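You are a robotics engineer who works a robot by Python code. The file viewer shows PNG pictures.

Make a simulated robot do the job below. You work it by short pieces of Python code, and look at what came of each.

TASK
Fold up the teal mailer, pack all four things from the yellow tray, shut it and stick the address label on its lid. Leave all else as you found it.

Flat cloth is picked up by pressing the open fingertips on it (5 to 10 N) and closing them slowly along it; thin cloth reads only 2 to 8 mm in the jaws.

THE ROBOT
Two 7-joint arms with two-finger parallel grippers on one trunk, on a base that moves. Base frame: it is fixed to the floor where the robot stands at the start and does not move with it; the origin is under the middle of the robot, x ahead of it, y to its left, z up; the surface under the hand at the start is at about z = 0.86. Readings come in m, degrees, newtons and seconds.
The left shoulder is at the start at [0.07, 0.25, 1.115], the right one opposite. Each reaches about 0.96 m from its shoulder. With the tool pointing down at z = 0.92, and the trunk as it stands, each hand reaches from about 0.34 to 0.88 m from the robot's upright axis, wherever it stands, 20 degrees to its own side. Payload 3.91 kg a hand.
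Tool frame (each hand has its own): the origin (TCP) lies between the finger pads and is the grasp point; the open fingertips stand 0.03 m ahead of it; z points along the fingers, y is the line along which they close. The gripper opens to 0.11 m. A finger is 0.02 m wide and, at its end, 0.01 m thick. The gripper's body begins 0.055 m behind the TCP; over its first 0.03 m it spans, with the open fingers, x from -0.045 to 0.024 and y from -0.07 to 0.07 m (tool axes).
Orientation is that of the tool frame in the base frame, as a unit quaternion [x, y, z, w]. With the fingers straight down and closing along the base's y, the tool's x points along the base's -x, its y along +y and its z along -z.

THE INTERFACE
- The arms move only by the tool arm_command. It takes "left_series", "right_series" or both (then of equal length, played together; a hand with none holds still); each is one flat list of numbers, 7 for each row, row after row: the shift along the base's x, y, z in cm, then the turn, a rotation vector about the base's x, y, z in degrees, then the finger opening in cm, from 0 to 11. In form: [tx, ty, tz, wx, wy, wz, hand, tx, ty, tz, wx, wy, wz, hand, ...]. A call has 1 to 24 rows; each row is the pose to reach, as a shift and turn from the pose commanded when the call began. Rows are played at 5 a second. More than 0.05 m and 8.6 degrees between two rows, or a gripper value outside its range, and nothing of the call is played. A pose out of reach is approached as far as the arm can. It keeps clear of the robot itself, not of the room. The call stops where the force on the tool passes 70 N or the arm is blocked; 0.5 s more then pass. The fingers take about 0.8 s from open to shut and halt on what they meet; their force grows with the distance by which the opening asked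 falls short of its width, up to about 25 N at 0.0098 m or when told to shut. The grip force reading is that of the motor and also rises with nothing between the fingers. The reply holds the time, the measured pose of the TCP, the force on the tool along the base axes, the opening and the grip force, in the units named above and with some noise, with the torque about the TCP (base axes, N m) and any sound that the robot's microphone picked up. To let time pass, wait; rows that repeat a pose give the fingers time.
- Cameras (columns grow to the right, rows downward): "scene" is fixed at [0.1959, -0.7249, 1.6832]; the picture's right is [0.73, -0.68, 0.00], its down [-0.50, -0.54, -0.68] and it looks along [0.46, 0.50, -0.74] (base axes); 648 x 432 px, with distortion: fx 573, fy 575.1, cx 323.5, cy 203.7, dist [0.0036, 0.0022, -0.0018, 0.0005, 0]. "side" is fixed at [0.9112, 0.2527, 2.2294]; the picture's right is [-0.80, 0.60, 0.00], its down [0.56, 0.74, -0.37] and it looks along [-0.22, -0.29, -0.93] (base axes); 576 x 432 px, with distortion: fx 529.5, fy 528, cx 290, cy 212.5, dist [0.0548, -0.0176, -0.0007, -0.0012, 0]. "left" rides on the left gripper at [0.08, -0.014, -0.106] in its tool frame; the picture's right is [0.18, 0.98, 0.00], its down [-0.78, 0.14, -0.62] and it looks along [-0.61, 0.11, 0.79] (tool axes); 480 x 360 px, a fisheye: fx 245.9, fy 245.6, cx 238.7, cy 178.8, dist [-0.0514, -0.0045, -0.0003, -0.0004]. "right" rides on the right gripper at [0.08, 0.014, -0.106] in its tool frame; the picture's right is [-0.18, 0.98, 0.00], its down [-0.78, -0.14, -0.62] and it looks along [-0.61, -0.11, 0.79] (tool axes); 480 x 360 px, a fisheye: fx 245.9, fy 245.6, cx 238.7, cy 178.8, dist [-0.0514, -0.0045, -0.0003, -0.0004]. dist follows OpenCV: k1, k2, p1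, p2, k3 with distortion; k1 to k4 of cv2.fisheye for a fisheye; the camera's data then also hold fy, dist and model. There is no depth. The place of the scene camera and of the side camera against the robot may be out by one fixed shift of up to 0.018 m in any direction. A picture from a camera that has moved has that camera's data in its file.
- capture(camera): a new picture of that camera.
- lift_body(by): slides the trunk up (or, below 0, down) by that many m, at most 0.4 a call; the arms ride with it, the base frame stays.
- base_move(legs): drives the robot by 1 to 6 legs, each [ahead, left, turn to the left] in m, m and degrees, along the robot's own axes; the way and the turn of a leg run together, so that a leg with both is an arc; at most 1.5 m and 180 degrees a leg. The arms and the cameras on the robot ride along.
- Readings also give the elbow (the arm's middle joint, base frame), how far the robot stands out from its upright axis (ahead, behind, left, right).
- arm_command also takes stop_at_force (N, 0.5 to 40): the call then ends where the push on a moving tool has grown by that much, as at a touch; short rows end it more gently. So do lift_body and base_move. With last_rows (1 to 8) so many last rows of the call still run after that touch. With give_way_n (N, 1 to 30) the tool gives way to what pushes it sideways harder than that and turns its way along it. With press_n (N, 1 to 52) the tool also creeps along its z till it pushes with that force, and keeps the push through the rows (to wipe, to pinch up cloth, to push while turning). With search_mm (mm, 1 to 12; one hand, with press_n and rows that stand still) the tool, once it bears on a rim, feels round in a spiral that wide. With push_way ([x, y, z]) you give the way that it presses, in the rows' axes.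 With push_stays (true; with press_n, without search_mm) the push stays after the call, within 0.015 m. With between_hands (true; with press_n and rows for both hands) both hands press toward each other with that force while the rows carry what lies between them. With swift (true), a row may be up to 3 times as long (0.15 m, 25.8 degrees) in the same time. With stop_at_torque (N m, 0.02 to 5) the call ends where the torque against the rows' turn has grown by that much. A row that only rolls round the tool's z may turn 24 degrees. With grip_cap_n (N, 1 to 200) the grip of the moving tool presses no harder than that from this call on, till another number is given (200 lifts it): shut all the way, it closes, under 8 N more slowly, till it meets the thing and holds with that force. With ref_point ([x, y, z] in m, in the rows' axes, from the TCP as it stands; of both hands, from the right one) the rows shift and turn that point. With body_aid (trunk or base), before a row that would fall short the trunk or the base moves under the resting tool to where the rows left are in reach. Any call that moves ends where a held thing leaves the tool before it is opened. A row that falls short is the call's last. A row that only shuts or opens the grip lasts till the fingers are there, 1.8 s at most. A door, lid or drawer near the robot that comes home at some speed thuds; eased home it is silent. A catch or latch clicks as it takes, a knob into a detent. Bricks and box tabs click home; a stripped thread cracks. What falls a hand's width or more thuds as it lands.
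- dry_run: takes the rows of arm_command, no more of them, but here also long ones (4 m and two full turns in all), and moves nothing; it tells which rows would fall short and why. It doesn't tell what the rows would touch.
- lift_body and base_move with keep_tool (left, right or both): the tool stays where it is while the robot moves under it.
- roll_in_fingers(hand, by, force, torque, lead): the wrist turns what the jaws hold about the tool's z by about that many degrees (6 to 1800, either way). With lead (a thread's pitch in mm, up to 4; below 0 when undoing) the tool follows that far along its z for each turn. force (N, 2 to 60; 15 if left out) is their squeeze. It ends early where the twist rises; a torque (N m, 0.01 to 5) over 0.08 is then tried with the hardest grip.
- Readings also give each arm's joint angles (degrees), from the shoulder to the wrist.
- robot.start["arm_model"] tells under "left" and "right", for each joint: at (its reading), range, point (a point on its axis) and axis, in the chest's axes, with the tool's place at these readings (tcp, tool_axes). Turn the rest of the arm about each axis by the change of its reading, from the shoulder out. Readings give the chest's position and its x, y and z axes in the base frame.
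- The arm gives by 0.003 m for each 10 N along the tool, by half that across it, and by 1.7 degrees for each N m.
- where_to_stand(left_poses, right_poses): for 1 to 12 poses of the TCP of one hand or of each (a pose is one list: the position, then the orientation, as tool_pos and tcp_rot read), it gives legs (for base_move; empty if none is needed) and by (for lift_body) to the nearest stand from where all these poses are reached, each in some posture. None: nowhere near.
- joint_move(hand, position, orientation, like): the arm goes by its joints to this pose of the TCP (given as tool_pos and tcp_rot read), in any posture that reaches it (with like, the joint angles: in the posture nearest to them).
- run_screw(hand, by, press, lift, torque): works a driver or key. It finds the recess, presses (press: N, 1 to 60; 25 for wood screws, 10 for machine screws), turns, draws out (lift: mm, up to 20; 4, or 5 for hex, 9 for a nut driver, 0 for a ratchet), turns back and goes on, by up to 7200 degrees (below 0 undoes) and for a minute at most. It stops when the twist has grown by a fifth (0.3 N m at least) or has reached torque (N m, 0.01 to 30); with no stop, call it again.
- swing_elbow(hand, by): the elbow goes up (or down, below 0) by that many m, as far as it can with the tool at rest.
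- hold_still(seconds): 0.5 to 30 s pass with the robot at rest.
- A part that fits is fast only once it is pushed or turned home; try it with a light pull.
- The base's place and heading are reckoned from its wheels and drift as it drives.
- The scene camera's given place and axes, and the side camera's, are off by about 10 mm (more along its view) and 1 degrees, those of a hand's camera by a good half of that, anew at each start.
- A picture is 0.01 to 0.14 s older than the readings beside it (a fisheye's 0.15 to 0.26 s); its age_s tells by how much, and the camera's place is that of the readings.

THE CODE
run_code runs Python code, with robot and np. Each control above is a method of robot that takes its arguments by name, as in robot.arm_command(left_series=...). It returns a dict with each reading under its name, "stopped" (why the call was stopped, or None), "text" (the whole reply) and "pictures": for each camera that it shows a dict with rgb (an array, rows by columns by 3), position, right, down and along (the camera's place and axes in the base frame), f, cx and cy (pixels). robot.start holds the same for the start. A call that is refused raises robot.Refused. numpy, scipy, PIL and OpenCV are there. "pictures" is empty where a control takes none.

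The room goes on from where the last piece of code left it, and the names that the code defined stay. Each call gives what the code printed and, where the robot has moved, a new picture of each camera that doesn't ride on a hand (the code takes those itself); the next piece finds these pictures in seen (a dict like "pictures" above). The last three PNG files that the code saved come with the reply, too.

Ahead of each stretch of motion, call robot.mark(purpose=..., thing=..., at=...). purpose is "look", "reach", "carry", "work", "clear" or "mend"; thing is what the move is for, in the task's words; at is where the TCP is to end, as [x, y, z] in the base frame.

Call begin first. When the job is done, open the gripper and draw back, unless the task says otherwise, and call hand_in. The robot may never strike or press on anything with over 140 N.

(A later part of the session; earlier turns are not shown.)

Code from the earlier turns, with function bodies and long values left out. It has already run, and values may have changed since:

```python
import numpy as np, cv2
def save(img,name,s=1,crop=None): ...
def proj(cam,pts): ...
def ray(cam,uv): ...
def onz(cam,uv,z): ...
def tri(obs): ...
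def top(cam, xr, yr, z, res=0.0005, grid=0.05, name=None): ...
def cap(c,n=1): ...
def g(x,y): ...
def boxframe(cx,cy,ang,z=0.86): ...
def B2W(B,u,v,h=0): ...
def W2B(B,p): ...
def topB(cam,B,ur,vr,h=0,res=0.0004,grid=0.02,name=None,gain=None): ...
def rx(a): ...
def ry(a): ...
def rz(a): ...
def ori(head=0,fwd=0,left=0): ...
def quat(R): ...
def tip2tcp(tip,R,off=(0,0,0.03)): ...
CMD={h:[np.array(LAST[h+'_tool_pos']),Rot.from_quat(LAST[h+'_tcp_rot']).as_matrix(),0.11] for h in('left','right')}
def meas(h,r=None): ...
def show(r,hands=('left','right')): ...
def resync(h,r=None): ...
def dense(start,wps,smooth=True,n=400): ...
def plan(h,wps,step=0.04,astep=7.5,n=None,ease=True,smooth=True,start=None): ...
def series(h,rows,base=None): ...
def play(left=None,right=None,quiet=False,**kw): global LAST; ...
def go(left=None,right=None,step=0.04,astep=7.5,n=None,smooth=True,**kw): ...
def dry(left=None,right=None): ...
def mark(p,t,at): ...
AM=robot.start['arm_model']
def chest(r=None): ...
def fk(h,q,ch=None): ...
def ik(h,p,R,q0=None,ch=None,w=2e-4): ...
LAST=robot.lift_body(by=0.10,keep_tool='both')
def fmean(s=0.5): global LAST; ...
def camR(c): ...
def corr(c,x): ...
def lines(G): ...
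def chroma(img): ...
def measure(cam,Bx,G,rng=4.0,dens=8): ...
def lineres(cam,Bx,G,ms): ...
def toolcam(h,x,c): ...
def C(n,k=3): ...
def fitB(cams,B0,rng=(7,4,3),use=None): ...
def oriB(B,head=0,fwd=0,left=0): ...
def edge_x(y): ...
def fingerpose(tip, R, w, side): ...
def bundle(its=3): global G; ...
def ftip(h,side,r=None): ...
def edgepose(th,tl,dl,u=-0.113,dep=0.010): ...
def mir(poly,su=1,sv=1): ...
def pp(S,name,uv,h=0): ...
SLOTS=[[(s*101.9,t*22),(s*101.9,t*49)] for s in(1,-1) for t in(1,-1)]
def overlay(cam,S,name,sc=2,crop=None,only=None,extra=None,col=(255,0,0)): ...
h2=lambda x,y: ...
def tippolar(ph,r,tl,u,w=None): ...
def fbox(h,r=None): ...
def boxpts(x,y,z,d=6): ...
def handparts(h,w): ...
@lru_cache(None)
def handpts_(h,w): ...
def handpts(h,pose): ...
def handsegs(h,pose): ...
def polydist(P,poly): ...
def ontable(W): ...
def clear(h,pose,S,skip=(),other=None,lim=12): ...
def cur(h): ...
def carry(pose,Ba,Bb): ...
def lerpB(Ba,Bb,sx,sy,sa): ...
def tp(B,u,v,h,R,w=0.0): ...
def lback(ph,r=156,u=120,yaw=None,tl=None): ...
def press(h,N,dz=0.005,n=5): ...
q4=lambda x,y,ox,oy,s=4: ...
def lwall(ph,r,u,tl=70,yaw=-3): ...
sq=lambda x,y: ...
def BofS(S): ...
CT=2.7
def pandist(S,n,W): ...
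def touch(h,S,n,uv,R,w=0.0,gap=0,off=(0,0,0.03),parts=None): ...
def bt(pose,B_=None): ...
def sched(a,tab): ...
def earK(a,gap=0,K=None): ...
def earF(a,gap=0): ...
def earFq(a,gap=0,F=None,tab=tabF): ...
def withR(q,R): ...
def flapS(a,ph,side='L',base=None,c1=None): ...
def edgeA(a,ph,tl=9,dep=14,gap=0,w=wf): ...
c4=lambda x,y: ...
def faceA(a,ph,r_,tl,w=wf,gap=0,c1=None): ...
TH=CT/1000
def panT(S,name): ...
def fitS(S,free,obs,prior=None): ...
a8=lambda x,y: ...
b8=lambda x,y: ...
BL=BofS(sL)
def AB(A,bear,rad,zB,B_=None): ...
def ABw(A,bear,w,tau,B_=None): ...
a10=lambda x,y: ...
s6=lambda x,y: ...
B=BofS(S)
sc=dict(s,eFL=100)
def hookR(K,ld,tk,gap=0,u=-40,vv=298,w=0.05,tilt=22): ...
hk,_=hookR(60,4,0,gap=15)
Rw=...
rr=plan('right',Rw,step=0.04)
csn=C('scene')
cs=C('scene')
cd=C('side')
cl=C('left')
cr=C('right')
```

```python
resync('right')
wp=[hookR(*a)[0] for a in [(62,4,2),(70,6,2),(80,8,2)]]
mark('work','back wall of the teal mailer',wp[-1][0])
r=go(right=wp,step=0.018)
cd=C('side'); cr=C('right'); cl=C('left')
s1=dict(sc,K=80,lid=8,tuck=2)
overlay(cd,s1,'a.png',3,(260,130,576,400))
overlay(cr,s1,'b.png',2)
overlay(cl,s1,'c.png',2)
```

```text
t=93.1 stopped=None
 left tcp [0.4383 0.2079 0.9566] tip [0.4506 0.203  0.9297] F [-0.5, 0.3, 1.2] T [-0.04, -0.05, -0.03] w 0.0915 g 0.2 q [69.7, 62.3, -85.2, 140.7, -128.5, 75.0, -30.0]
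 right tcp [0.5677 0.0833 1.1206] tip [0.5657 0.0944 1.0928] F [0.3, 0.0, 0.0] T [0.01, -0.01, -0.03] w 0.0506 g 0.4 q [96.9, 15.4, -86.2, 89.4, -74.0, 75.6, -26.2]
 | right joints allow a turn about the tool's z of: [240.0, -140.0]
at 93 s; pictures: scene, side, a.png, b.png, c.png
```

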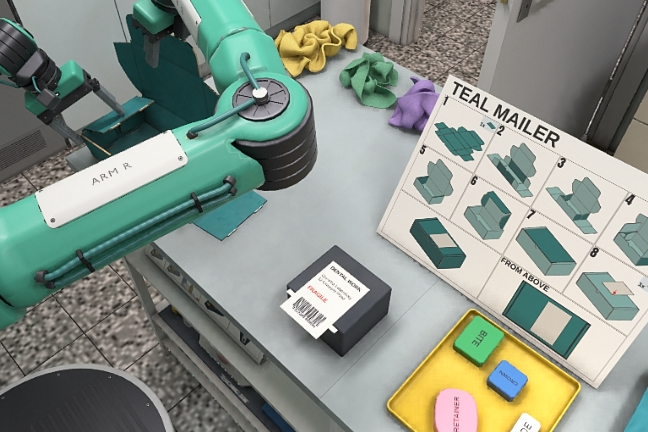

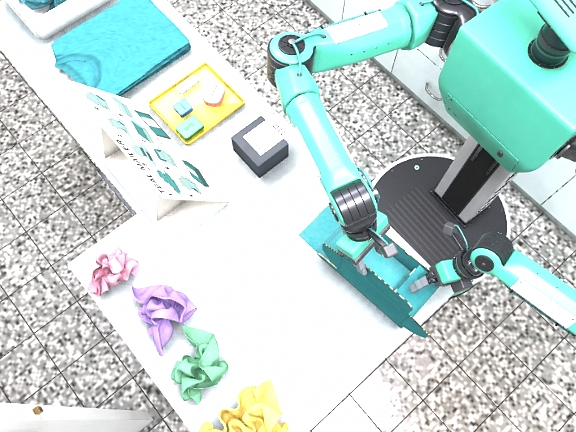

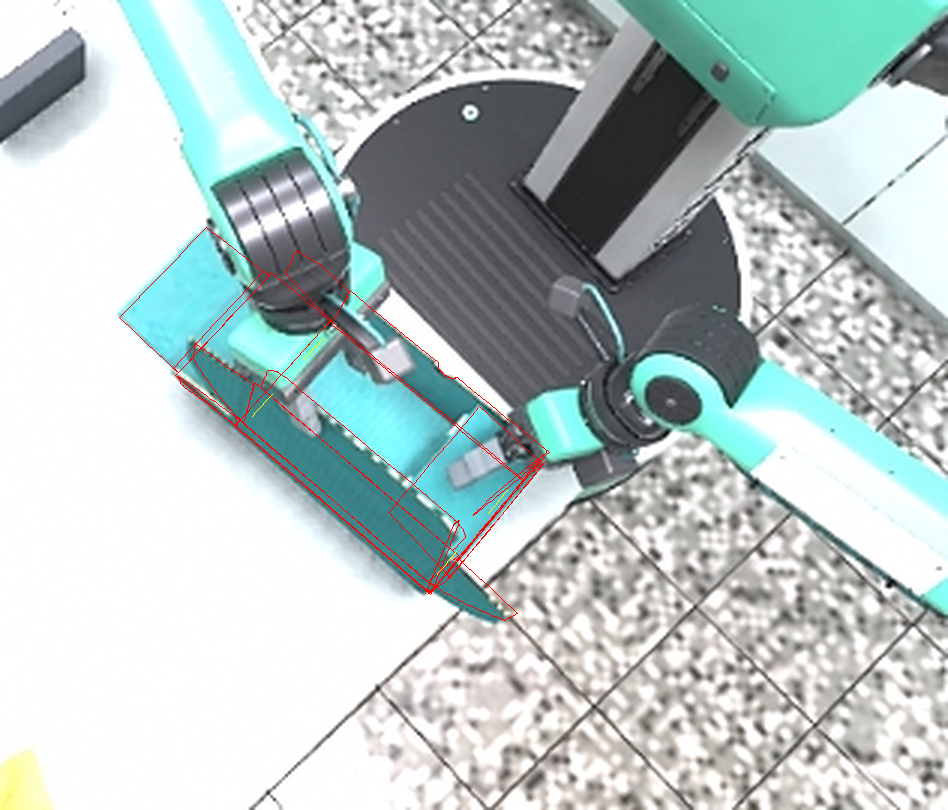

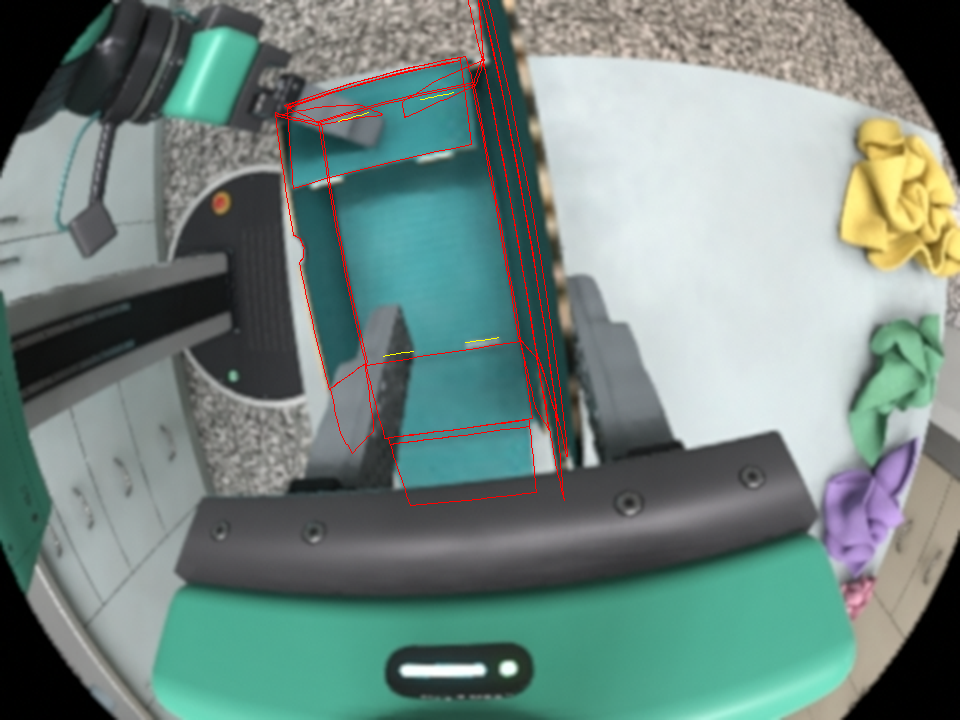

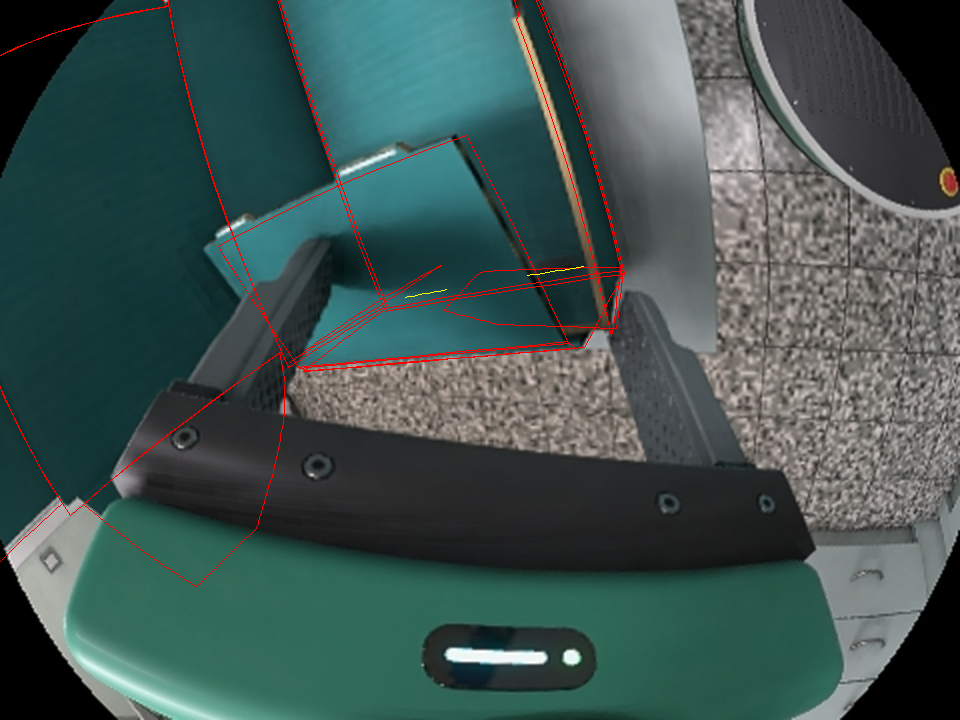

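```python
cs=C('scene',6); cr=C('right',4)
def enh(img,g=0.6): return (255*(img/255.)**g).astype(np.uint8)
save(enh(cs['rgb']),'a.png',7,(60,60,200,180))
c2=dict(cs,rgb=enh(cs['rgb']))
overlay(c2,dict(s1,eKL=92,eFL=92),'b.png',7,(60,60,200,180))
save(enh(cr['rgb']),'c.png',7,(130,10,270,120))
```

```text
at 93 s; pictures: a.png, b.png, c.png
```

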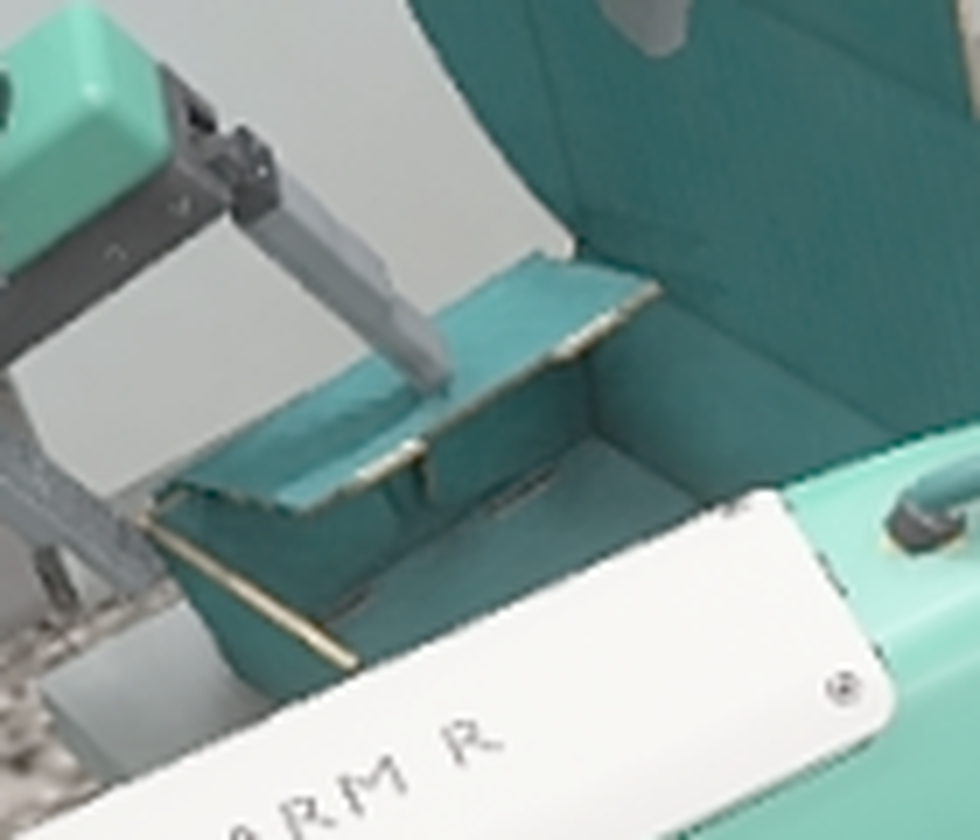

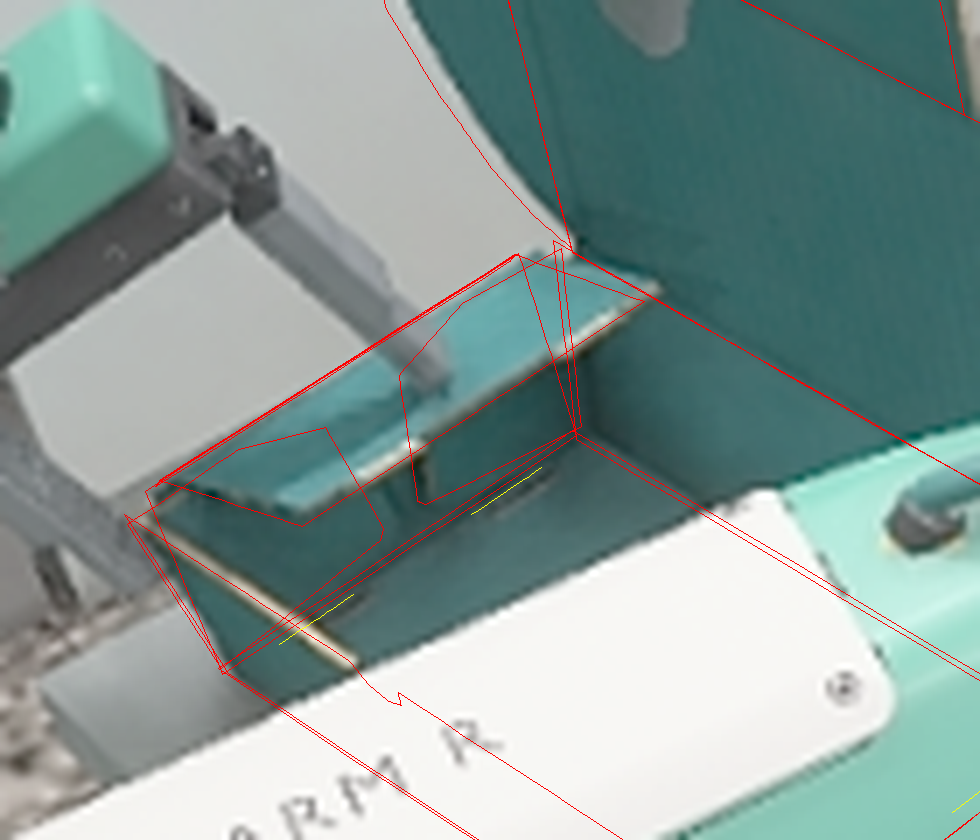

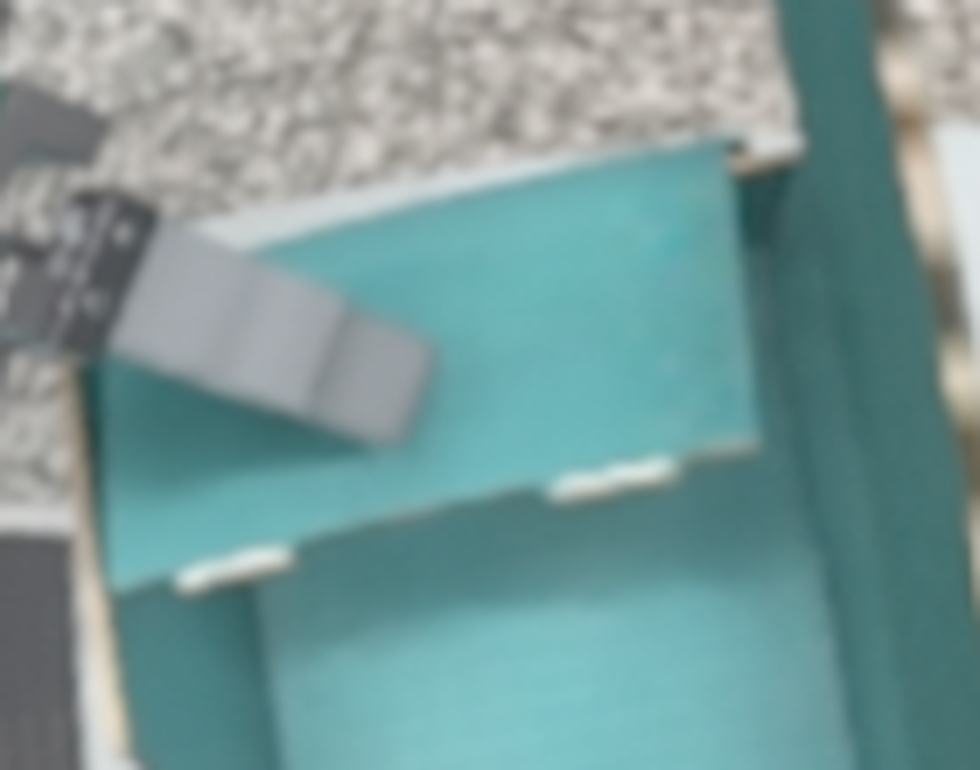

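```python
def ABc(P,bear,w,tau,fwd=0,B_=None):
    B_=B_ or BL; R=rz(B_['ang']+bear)@ori(0,fwd,-tau)
    return (tip2tcp(B2W(B_,*(np.array(P)/1000)),R,(-0.010,-w/2000,0.03)),R,w/1000)
def corners(pose,side,B_=None):
    p,R,w=pose; return (W2B(B_ or BL,np.array([p+R@np.array([x,side*w/2,0.03]) for x in(-.01,.01)]))*1000).round(1).tolist()
print('now',corners(cur('left'),-1),corners(cur('left'),1)); print('cmd',corners(CMD['left'],-1),corners(CMD['left'],1))
SL=dict(sc,x=BL['o'][0],y=BL['o'][1],ang=BL['ang'],K=87,lid=10,tuck=2,eKL=92,eFL=92)
def roofpt(ph,r,a=89,c1=None):
    s=flapS(a,ph,base=SL,c1=c1); return (W2B(BL,pp(s,'iL',(182.5+r,0),h=-CT)[0])*1000).round(1)
for ph in (77,90,100,112,125,140,160,170,180): print(ph,roofpt(ph,35),roofpt(ph,52),roofpt(ph,69.5))
pr=hookR(87,10,2)[0]
P1=[ABw([60.5,1,73],58,87,19.5),ABc([71,6.3,59],58,83.5,10.5)]
P2=[ABc([71,6.3,59],56,91,11),ABc([71,6.3,59],44,90,13,2),ABc([71,6.3,59],28,72,16,5),ABc([71,6.3,59],14,58,19,8),ABc([71,6.3,59],0,47,22,10)]
for p in P1+P2:
    s_=flapS(89,112,base=SL)
    print(corners(p,-1),corners(p,1),clear('left',p,s_,other=pr,lim=10),ik('left',p[0],p[1])[0].round(0))
```

```text
now [[70.7, 7.2, 86.6], [53.7, -3.3, 86.7]] [[114.0, -62.5, 46.3], [97.1, -73.1, 46.3]]
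cmd [[70.2, 6.5, 86.5], [53.3, -4.1, 86.5]] [[113.6, -62.9, 45.6], [96.7, -73.5, 45.6]]
77 [71.2  0.  82. ] [54.7  0.  86.1] [37.7  0.  90.3]
90 [69.3  0.  73.7] [52.3  0.  74. ] [34.8  0.  74.3]
100 [69.1  0.  67.2] [52.3  0.  64.5] [35.   0.  61.8]
112 [70.3  0.  59.5] [54.4  0.  53.4] [38.1  0.  47.1]
125 [73.3  0.  51.7] [59.2  0.  42.2] [44.7  0.  32.4]
140 [78.7  0.  43.8] [67.6  0.  31. ] [56.1  0.  17.8]
160 [88.6 -0.  36.1] [82.5 -0.  20.2] [76.2  0.   3.9]
170 [94.3  0.  33.6] [91.1  0.  16.9] [87.7  0.  -0.2]
180 [100.3   0.   32.2] [100.    0.   15.2] [99.7  0.  -2.3]
[[69.0, 6.3, 73.0], [52.0, -4.3, 73.0]] [[112.4, -63.2, 44.0], [95.5, -73.8, 44.0]] ['tip+/F 0', 'tip+/eFL 0', 'tip+/oL 0', 'fin+/F 0', 'fin+/eFL 2', 'fin+/oL 6'] [  71.   59.  -85.  137. -122.   79.  -32.]
[[71.0, 6.3, 59.0], [54.0, -4.3, 59.0]] [[114.5, -63.3, 43.8], [97.5, -73.9, 43.8]] ['tip+/F 0', 'tip+/eFL 0', 'tip+/oL 1', 'tip+/sL 8', 'fin+/F 0', 'fin+/eFL 1', 'fin+/oL 4', 'fin+/sL 8', 'tip-/iL 0'] [  73.   55.  -85.  132. -112.   83.  -35.]
[[71.0, 6.3, 59.0], [54.4, -4.9, 59.0]] [[121.0, -67.8, 41.6], [104.4, -78.9, 41.6]] ['tip+/F 4', 'tip+/eFL 4', 'tip+/oL 8', 'fin+/F 6', 'fin+/eFL 6', 'tip-/iL 0'] [  72.   56.  -86.  132. -113.   82.  -37.]
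[[71.0, 6.3, 59.0], [57.1, -8.0, 58.3]] [[134.3, -54.4, 38.8], [120.4, -68.7, 38.1]] ['tip-/iL 0'] [  73.   59.  -87.  133. -114.   79.  -50.]
[[71.0, 6.3, 59.0], [61.4, -11.2, 57.3]] [[132.5, -25.4, 39.2], [123.0, -42.9, 37.5]] ['tip-/iL 0'] [  73.   62.  -88.  132. -115.   73.  -69.]
[[71.0, 6.3, 59.0], [65.8, -12.8, 56.3]] [[124.5, -5.7, 40.2], [119.3, -24.8, 37.4]] ['tip+/oL 10', 'tip-/iL 0'] [  73.   64.  -88.  131. -114.   67.  -85.]
[[71.0, 6.3, 59.0], [70.3, -13.4, 55.6]] [[114.6, 7.9, 41.5], [113.9, -11.8, 38.1]] ['tip+/eFL 10', 'tip+/oL 4', 'tip-/iL 0'] [  72.   66.  -87.  129. -108.   61. -105.]
at 93 s; pictures: none, as the robot has not moved
```

```python
print(AM['left']['range'])
s_=flapS(90,180,base=SL)
for fwd in (0,4,8):
    p=ABc([100,6.3,32],0,9,0,fwd)
    print(fwd,clear('left',p,s_,skip=('oL','sL','iL','eFL','eKL'),other=pr,lim=30),ik('left',p[0],p[1])[0].round(0))
    p=ABc([71,6.3,59],0,47,22,fwd)
    print(fwd,clear('left',p,s_,skip=('oL','sL','iL','eFL','eKL'),other=pr,lim=30),ik('left',p[0],p[1])[0].round(0))
```

```text
[[-66.0, 170.0], [-23.0, 147.0], [-147.0, 147.0], [2.0, 144.0], [-164.0, 164.0], [-115.0, 115.0], [-172.0, 172.0]]
0 ['body/lid 14', 'body/tuck 25', 'body/wL 13', 'wrist/lid 19', 'wrist/tuck 0', 'wrist/wL 22'] [  75.   53.  -88.  121. -103.   86. -102.]
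0 ['body/lid 23', 'body/wL 12', 'wrist/lid 26', 'wrist/tuck 26', 'wrist/wL 22'] [  68.   64.  -80.  123.  -95.   67. -113.]
4 ['body/lid 24', 'body/tuck 29', 'body/wL 22', 'wrist/lid 29', 'wrist/tuck 14'] [  76.   54.  -90.  123. -107.   84.  -99.]
4 ['body/lid 28', 'body/wL 20', 'wrist/tuck 30'] [  70.   65.  -83.  125. -100.   64. -110.]
8 ['tip+/base 29', 'tip-/base 29', 'wrist/tuck 30'] [  77.   54.  -92.  126. -112.   83.  -96.]
8 ['body/wL 28'] [  71.   65.  -85.  128. -105.   62. -106.]
at 93 s; pictures: none, as the robot has not moved
```

```python
pr=hookR(86,9.5,2)[0]
mark('work','left side wall of the teal mailer',P1[-1][0])
L=plan('left',P1,step=0.008,n=6); Rr=plan('right',[pr],step=0.018,n=3)
r=play(left=L,right=Rr)
cl=C('left'); cr=C('right'); cs=C('scene',4)
s1=flapS(89,112,base=dict(SL,K=86,lid=9.5))
overlay(cl,s1,'a.png',2); save(enh(cr['rgb']),'b.png',7,(130,10,270,120)); save(enh(cs['rgb']),'c.png',7,(60,60,200,180))
print(fbox('left'),corners(cur('left'),-1),corners(cur('left'),1))
```

```text
t=94.8 stopped=None
 left tcp [0.4452 0.2042 0.945 ] tip [0.4501 0.2021 0.9155] F [-1.4, -0.1, 3.7] T [-0.04, -0.2, 0.0] w 0.0836 g 0.0 q [73.1, 56.1, -85.9, 132.0, -112.1, 82.6, -35.3]
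 right tcp [0.539  0.0812 1.1219] tip [0.537  0.0923 1.0941] F [-0.2, 0.2, 0.4] T [0.02, 0.0, 0.01] w 0.0506 g 0.3 q [97.0, 17.1, -86.3, 95.2, -74.7, 74.5, -22.1]
 | left joints allow a turn about the tool's z of: [140.0, -210.0]
 | right joints allow a turn about the tool's z of: [240.0, -150.0]
[-0.15052039  1.39547254 -3.7       ] [[69.7, 6.6, 59.7], [52.8, -4.0, 59.8]] [[113.3, -63.1, 44.7], [96.4, -73.7, 44.9]]
at 95 s; pictures: scene, side, a.png, b.png, c.png
```

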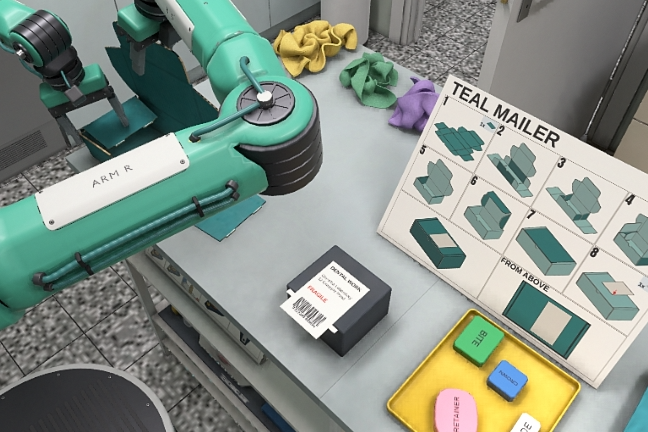

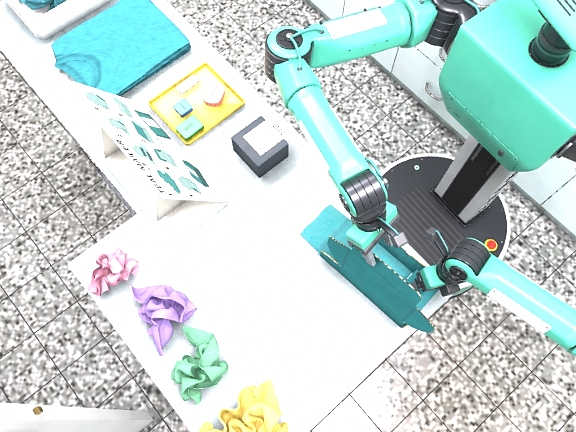

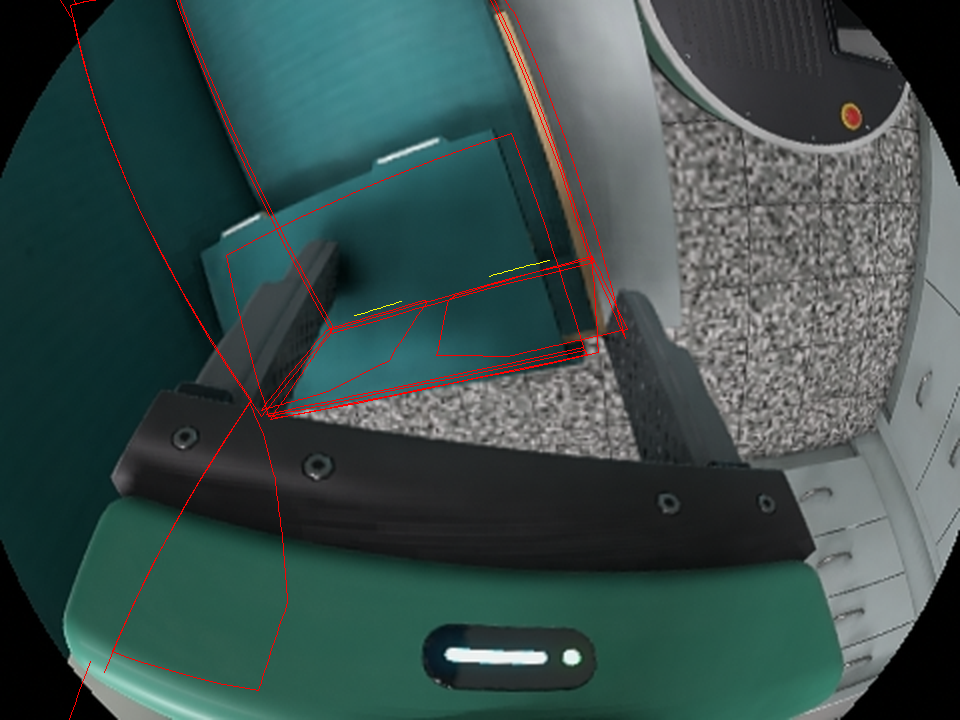

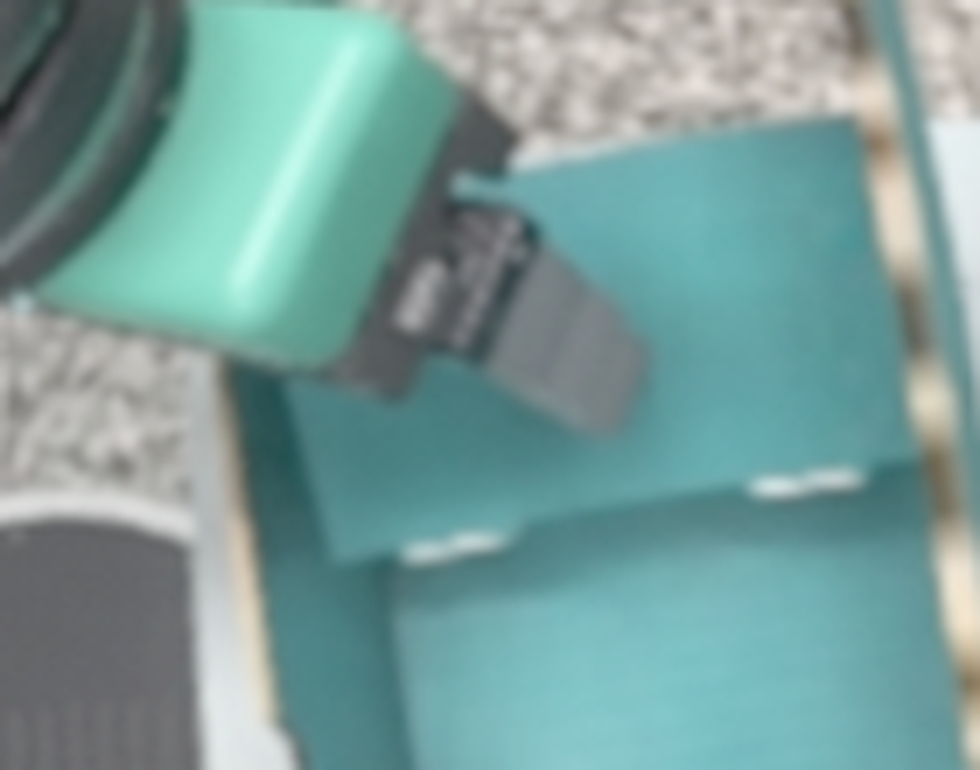

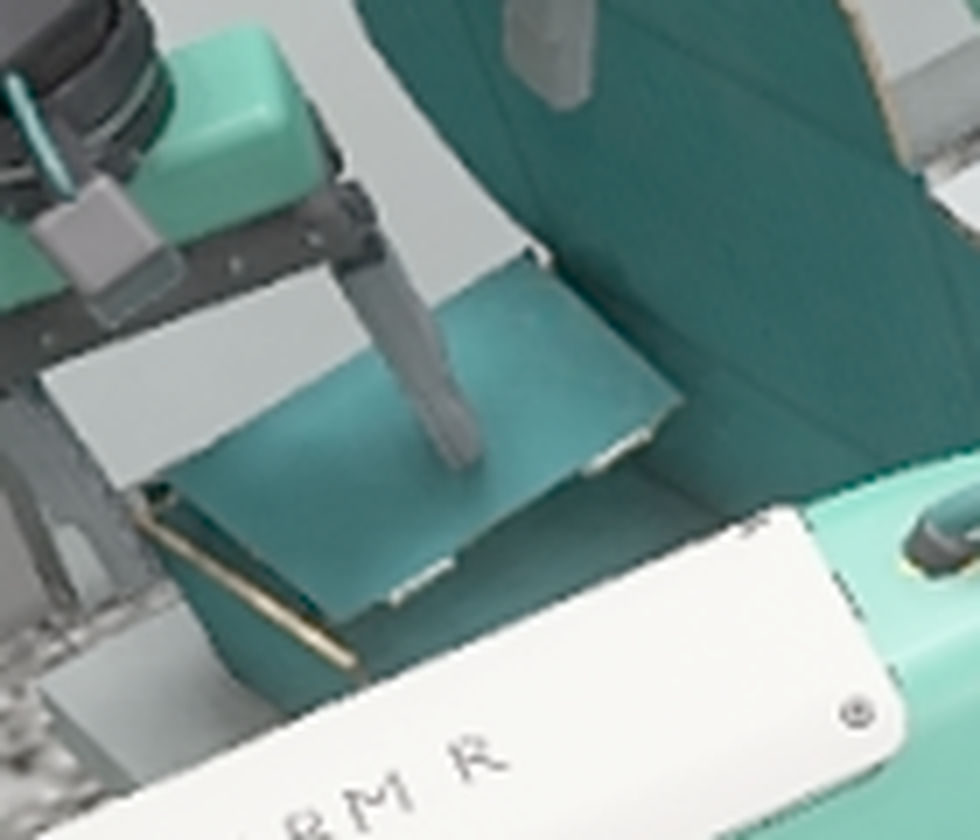

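```python
cd=C('side',4)
overlay(cd,s1,'a.png',5,(290,180,450,350))
overlay(cr,s1,'b.png',3,(110,0,330,260))
save(enh(cl['rgb']),'c.png',4,(80,0,330,220))
```

```text
at 95 s; pictures: a.png, b.png, c.png
```

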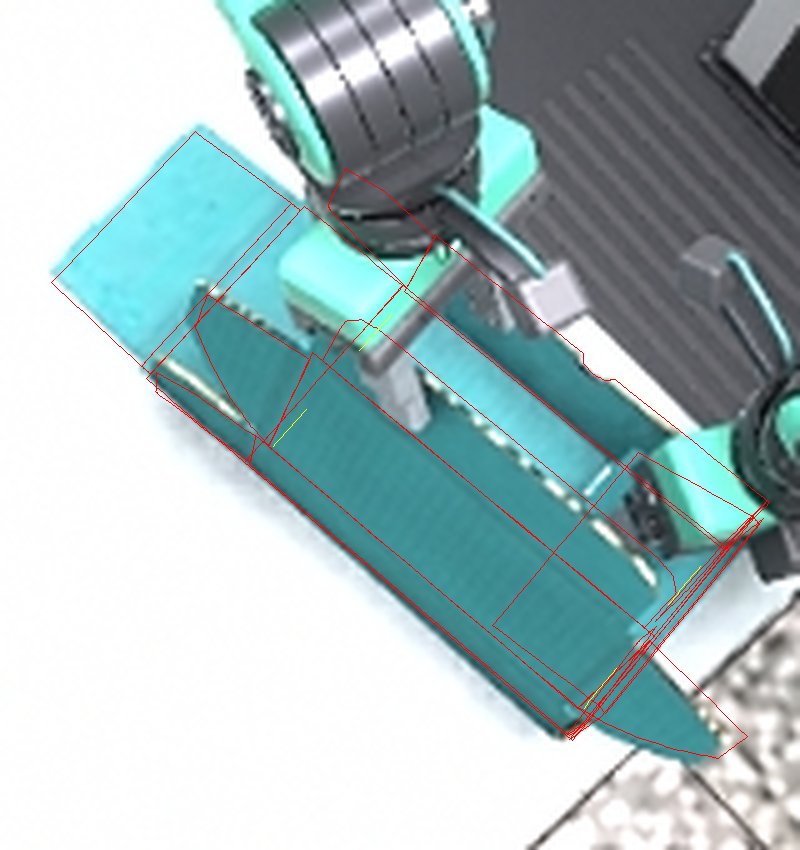

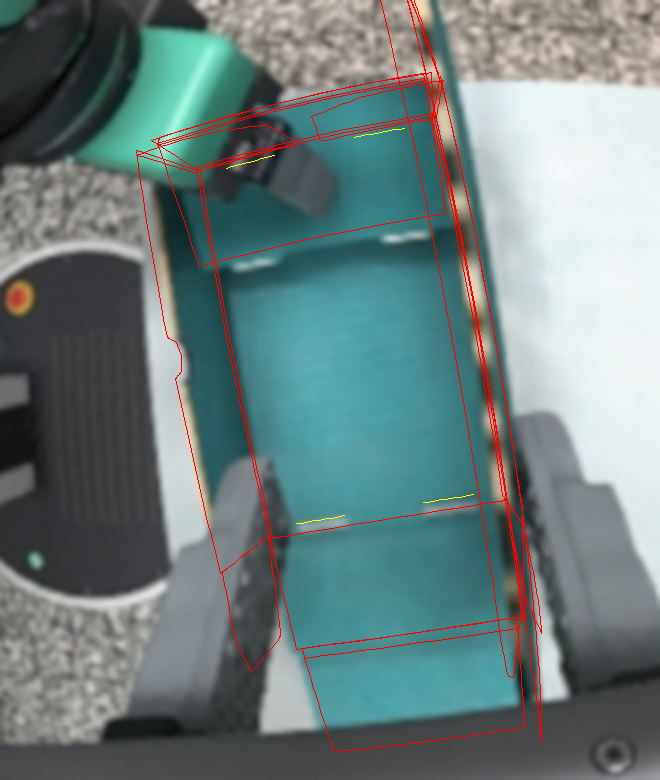

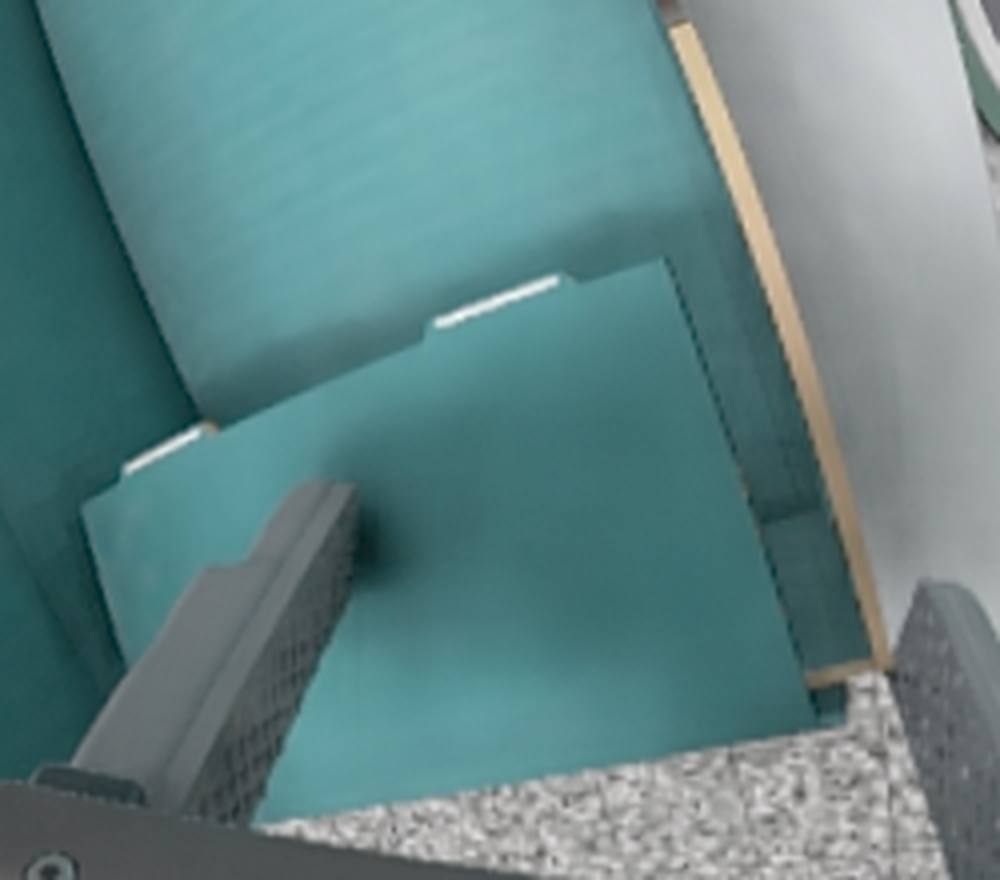

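```python
q=lambda x,y:q4(x,y,80,0,4)
obs=[(cl,'iL',(249,59.5,-2.7),q(81,507)),(cl,'iL',(249,-59.5,-2.7),q(663,258)),(cl,'F',(105,-134.2,-1.35),q(884,668)),(cl,'F',(10,-134.2,-1.35),q(680,25)),
     (cl,'oL',(176,-66,-2.7),q(847,726)),(cl,'iL',(182.5,-62.5,-2.7),q(818,722)),
     (cd,'iR',(-249,-59.5,0),q4(199,124,290,180,5)),(cd,'iR',(-249,59.5,0),q4(52,273,290,180,5))]
s2=fitS(s1,['x','y','ang','F','oL','sL','iL'],obs,prior={'sL':(56,15)})
overlay(cl,s2,'a.png',2); overlay(cr,s2,'b.png',3,(110,0,330,260))
```

```text
{'x': 0.5009, 'y': 0.1232, 'ang': 8.9, 'F': 83.7, 'oL': 87.8, 'sL': 52.4, 'iL': 54.7} res [0.3 0.5 0.7 0.9 0.9 2.3 0.6 0.6 0.2 0.2 1.1 1.9 0.1 0.3 0.2 0.8 0.2]
at 95 s; pictures: a.png, b.png
```

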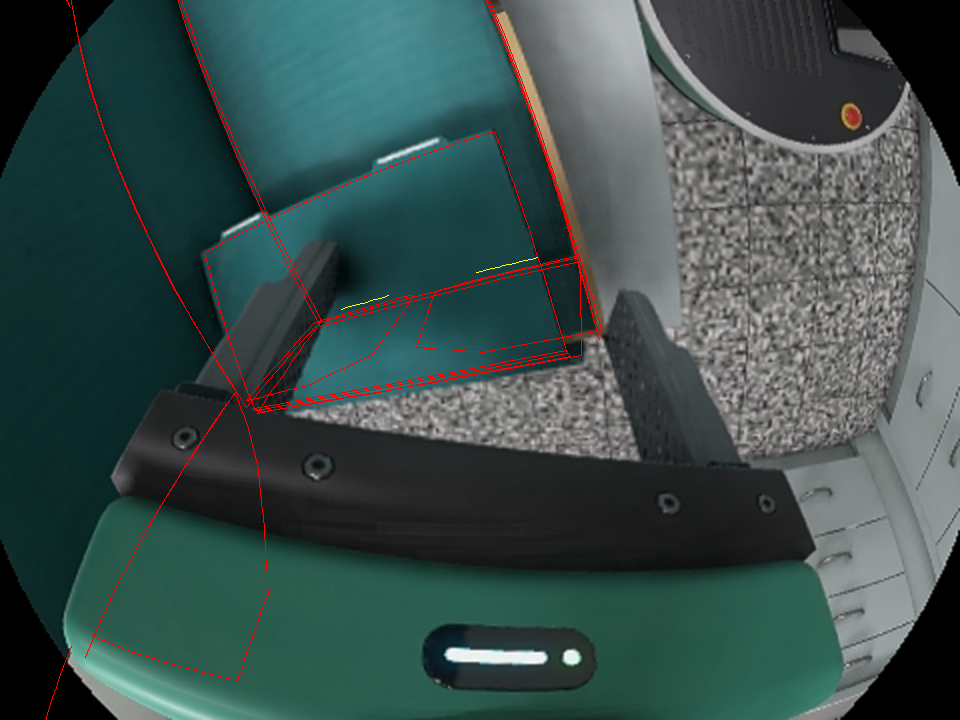

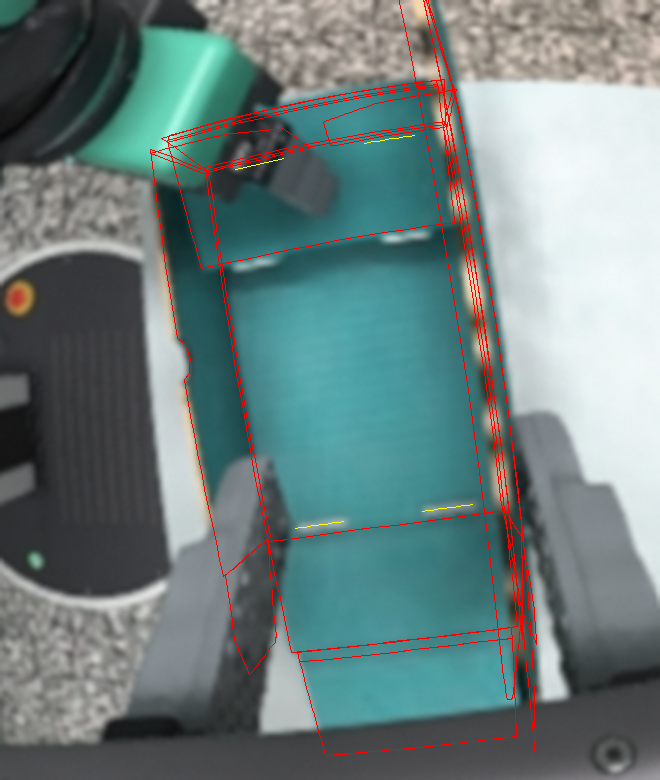

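```python
sc=dict(s2); SL=dict(s2); BL=BofS(s2); B=BofS(s2)
cA=corners(CMD['left'],-1); print(cA,corners(CMD['left'],1))
Pc=np.array(cA[0])
P2=[ABc(Pc,57.5,91,11),ABc(Pc,44,89,13,1),ABc(Pc,28,71,16,2.5),ABc(Pc+[0,0,-0.5],14,56,19,4),ABc(Pc+[0,0,-1],0,44.5,22,5)]
for p in P2:
    print(corners(p,-1),corners(p,1),clear('left',p,s2,other=cur('right'),lim=10))
```

```text
[[75.0, 2.3, 59.0], [57.7, -7.8, 59.0]] [[116.4, -68.6, 43.8], [99.1, -78.7, 43.8]]
[[75.0, 2.3, 59.0], [58.1, -8.4, 59.0]] [[123.0, -73.0, 41.6], [106.1, -83.8, 41.6]] ['tip-/iL 0']
[[75.0, 2.3, 59.0], [61.1, -12.1, 58.7]] [[137.5, -57.8, 39.0], [123.6, -72.2, 38.6]] ['tip-/iL 0']
[[75.0, 2.3, 59.0], [65.5, -15.3, 58.1]] [[135.5, -29.4, 39.4], [126.0, -46.9, 38.6]] ['tip-/iL 0']
[[75.0, 2.3, 58.5], [70.0, -17.0, 57.1]] [[126.5, -9.9, 40.3], [121.5, -29.2, 38.9]] ['tip-/iL 0']
[[75.0, 2.3, 58.0], [74.7, -17.6, 56.3]] [[116.3, 3.0, 41.4], [115.9, -16.9, 39.7]] ['tip+/oL 5', 'tip-/iL 0', 'fin-/iL 9']
at 95 s; pictures: none, as the robot has not moved
```

```python
mark('work','left side wall of the teal mailer',P2[-1][0])
L=[P2[0]]+plan('left',P2[1:],step=0.02,astep=7,start=list(P2[0]))
print(len(L))
r=play(left=L)
cl=C('left'); cr=C('right'); cs=C('scene',4); cd=C('side',4)
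overlay(cl,s2,'a.png',2); overlay(cd,s2,'b.png',5,(290,180,450,350)); save(enh(cs['rgb']),'c.png',7,(60,60,200,180))
print(fbox('left'),corners(cur('left'),-1),corners(cur('left'),1))
```

```text
11
t=97.5 stopped=None
 left tcp [0.4725 0.2265 0.9408] tip [0.4765 0.216  0.913 ] F [-0.2, 1.2, 1.2] T [-0.07, 0.08, -0.02] w 0.0454 g 2.0 q [71.8, 65.0, -85.5, 125.5, -100.1, 63.0, -110.9]
 right tcp [0.539  0.0809 1.122 ] tip [0.537  0.092  1.0942] F [2.0, -1.0, 0.7] T [0.01, -0.01, -0.04] w 0.0507 g 0.0 q [97.0, 17.2, -86.3, 95.3, -74.7, 74.5, -22.1]
 | left joints allow a turn about the tool's z of: [60.0, -280.0]
[-1.216498    0.01151613 -1.2       ] [[74.6, 0.1, 58.8], [74.2, -19.9, 57.3]] [[116.8, 0.5, 42.2], [116.4, -19.5, 40.7]]
at 97 s; pictures: scene, side, a.png, b.png, c.png
```

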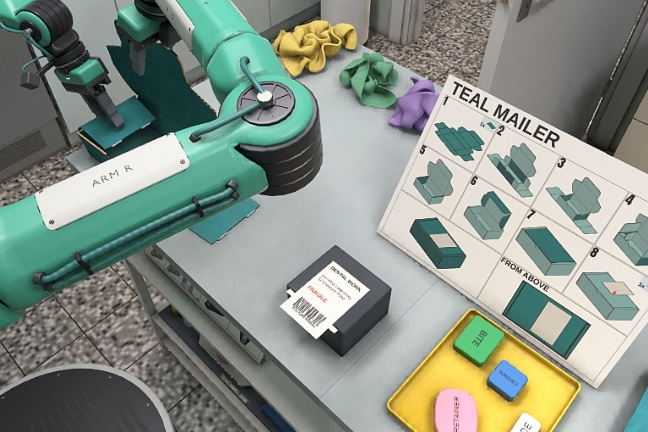

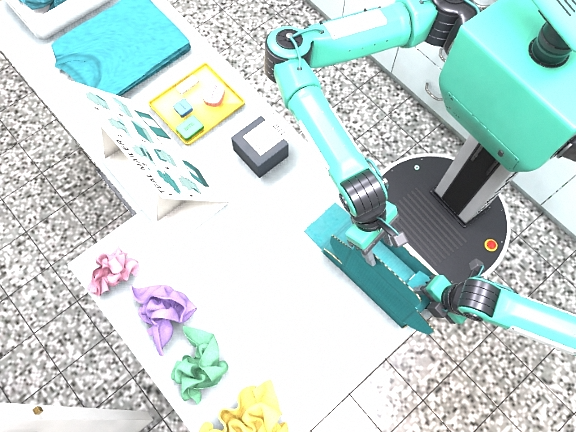

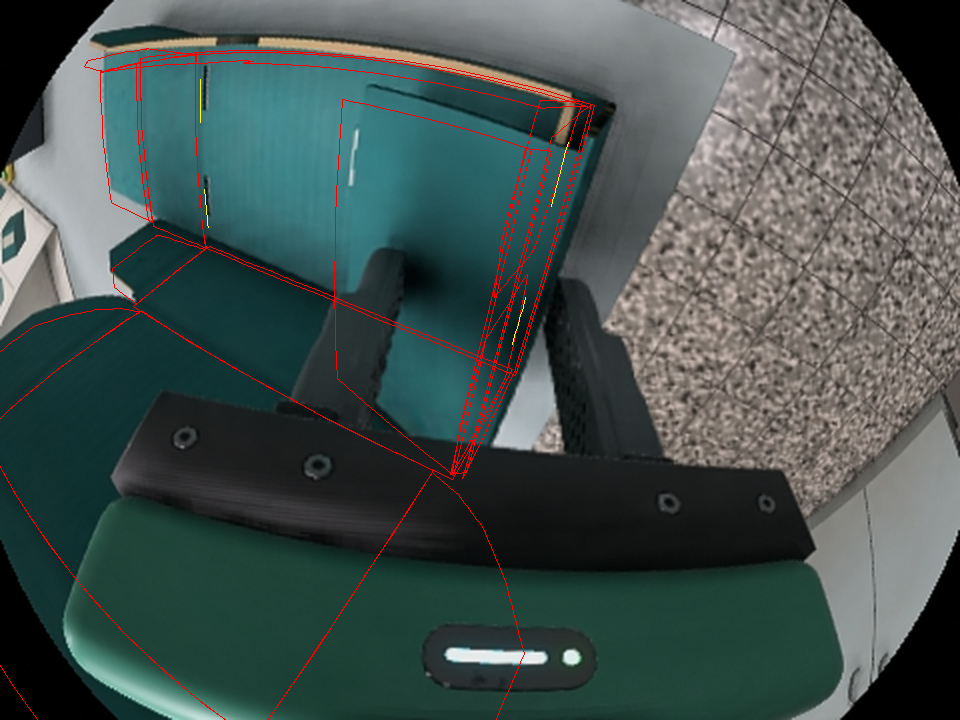

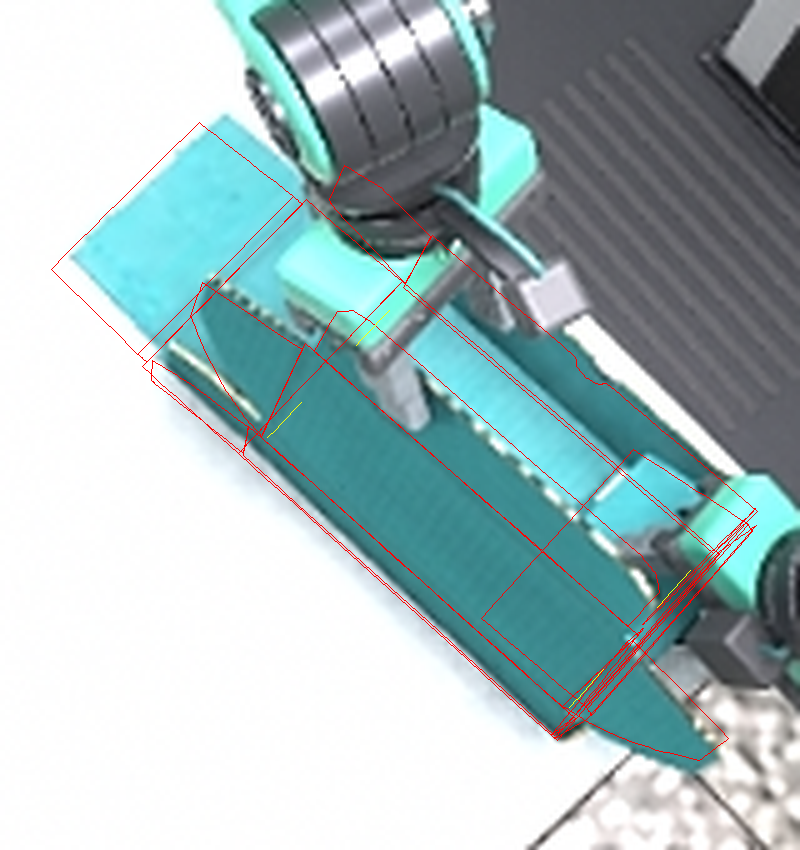

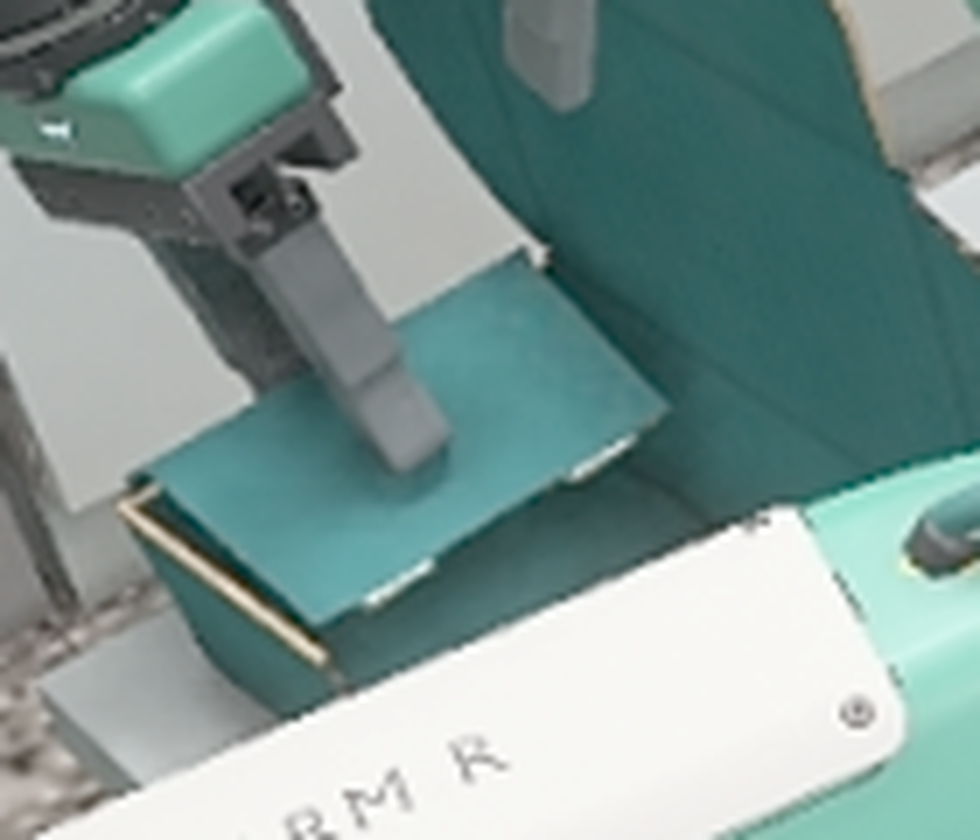

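```python
save(enh(cl['rgb']),'c.png',4,(80,0,330,240))
obs=[(cl,'iL',(249,-59.5,-2.7),h2(366,88)),(cl,'F',(105,-134.2,-1.35),h2(571,96)),(cl,'F',(10,-134.2,-1.35),h2(259,41)),(cl,'F',(-10,-134.2,-1.35),h2(216,41)),
     (cl,'iL',(182.5,-62.5,-2.7),h2(566,148)),(cl,'base',(-101.9,-22,0),h2(206,110)),(cl,'base',(-101.9,22,0),h2(207,178)),
     (cd,'iR',(-249,-59.5,0),q4(225,115,290,180,5)),(cd,'iR',(-249,59.5,0),q4(72,256,290,180,5))]
s3=fitS(s2,['x','y','ang','F','oL','sL','iL'],obs,prior={'sL':(56,15)})
overlay(cl,s3,'a.png',2); overlay(dict(cs,rgb=enh(cs['rgb'])),s3,'b.png',7,(60,60,200,180))
```

```text
{'x': 0.4942, 'y': 0.1261, 'ang': 7.5, 'F': 83.6, 'oL': 85.0, 'sL': 58.2, 'iL': 53.3} res [0.  0.  0.4 0.3 0.7 0.3 1.2 0.3 0.1 0.2 0.4 0.4 0.1 0.4 0.7 0.2 0.3 0.1
 0.1]
at 97 s; pictures: c.png, a.png, b.png
```

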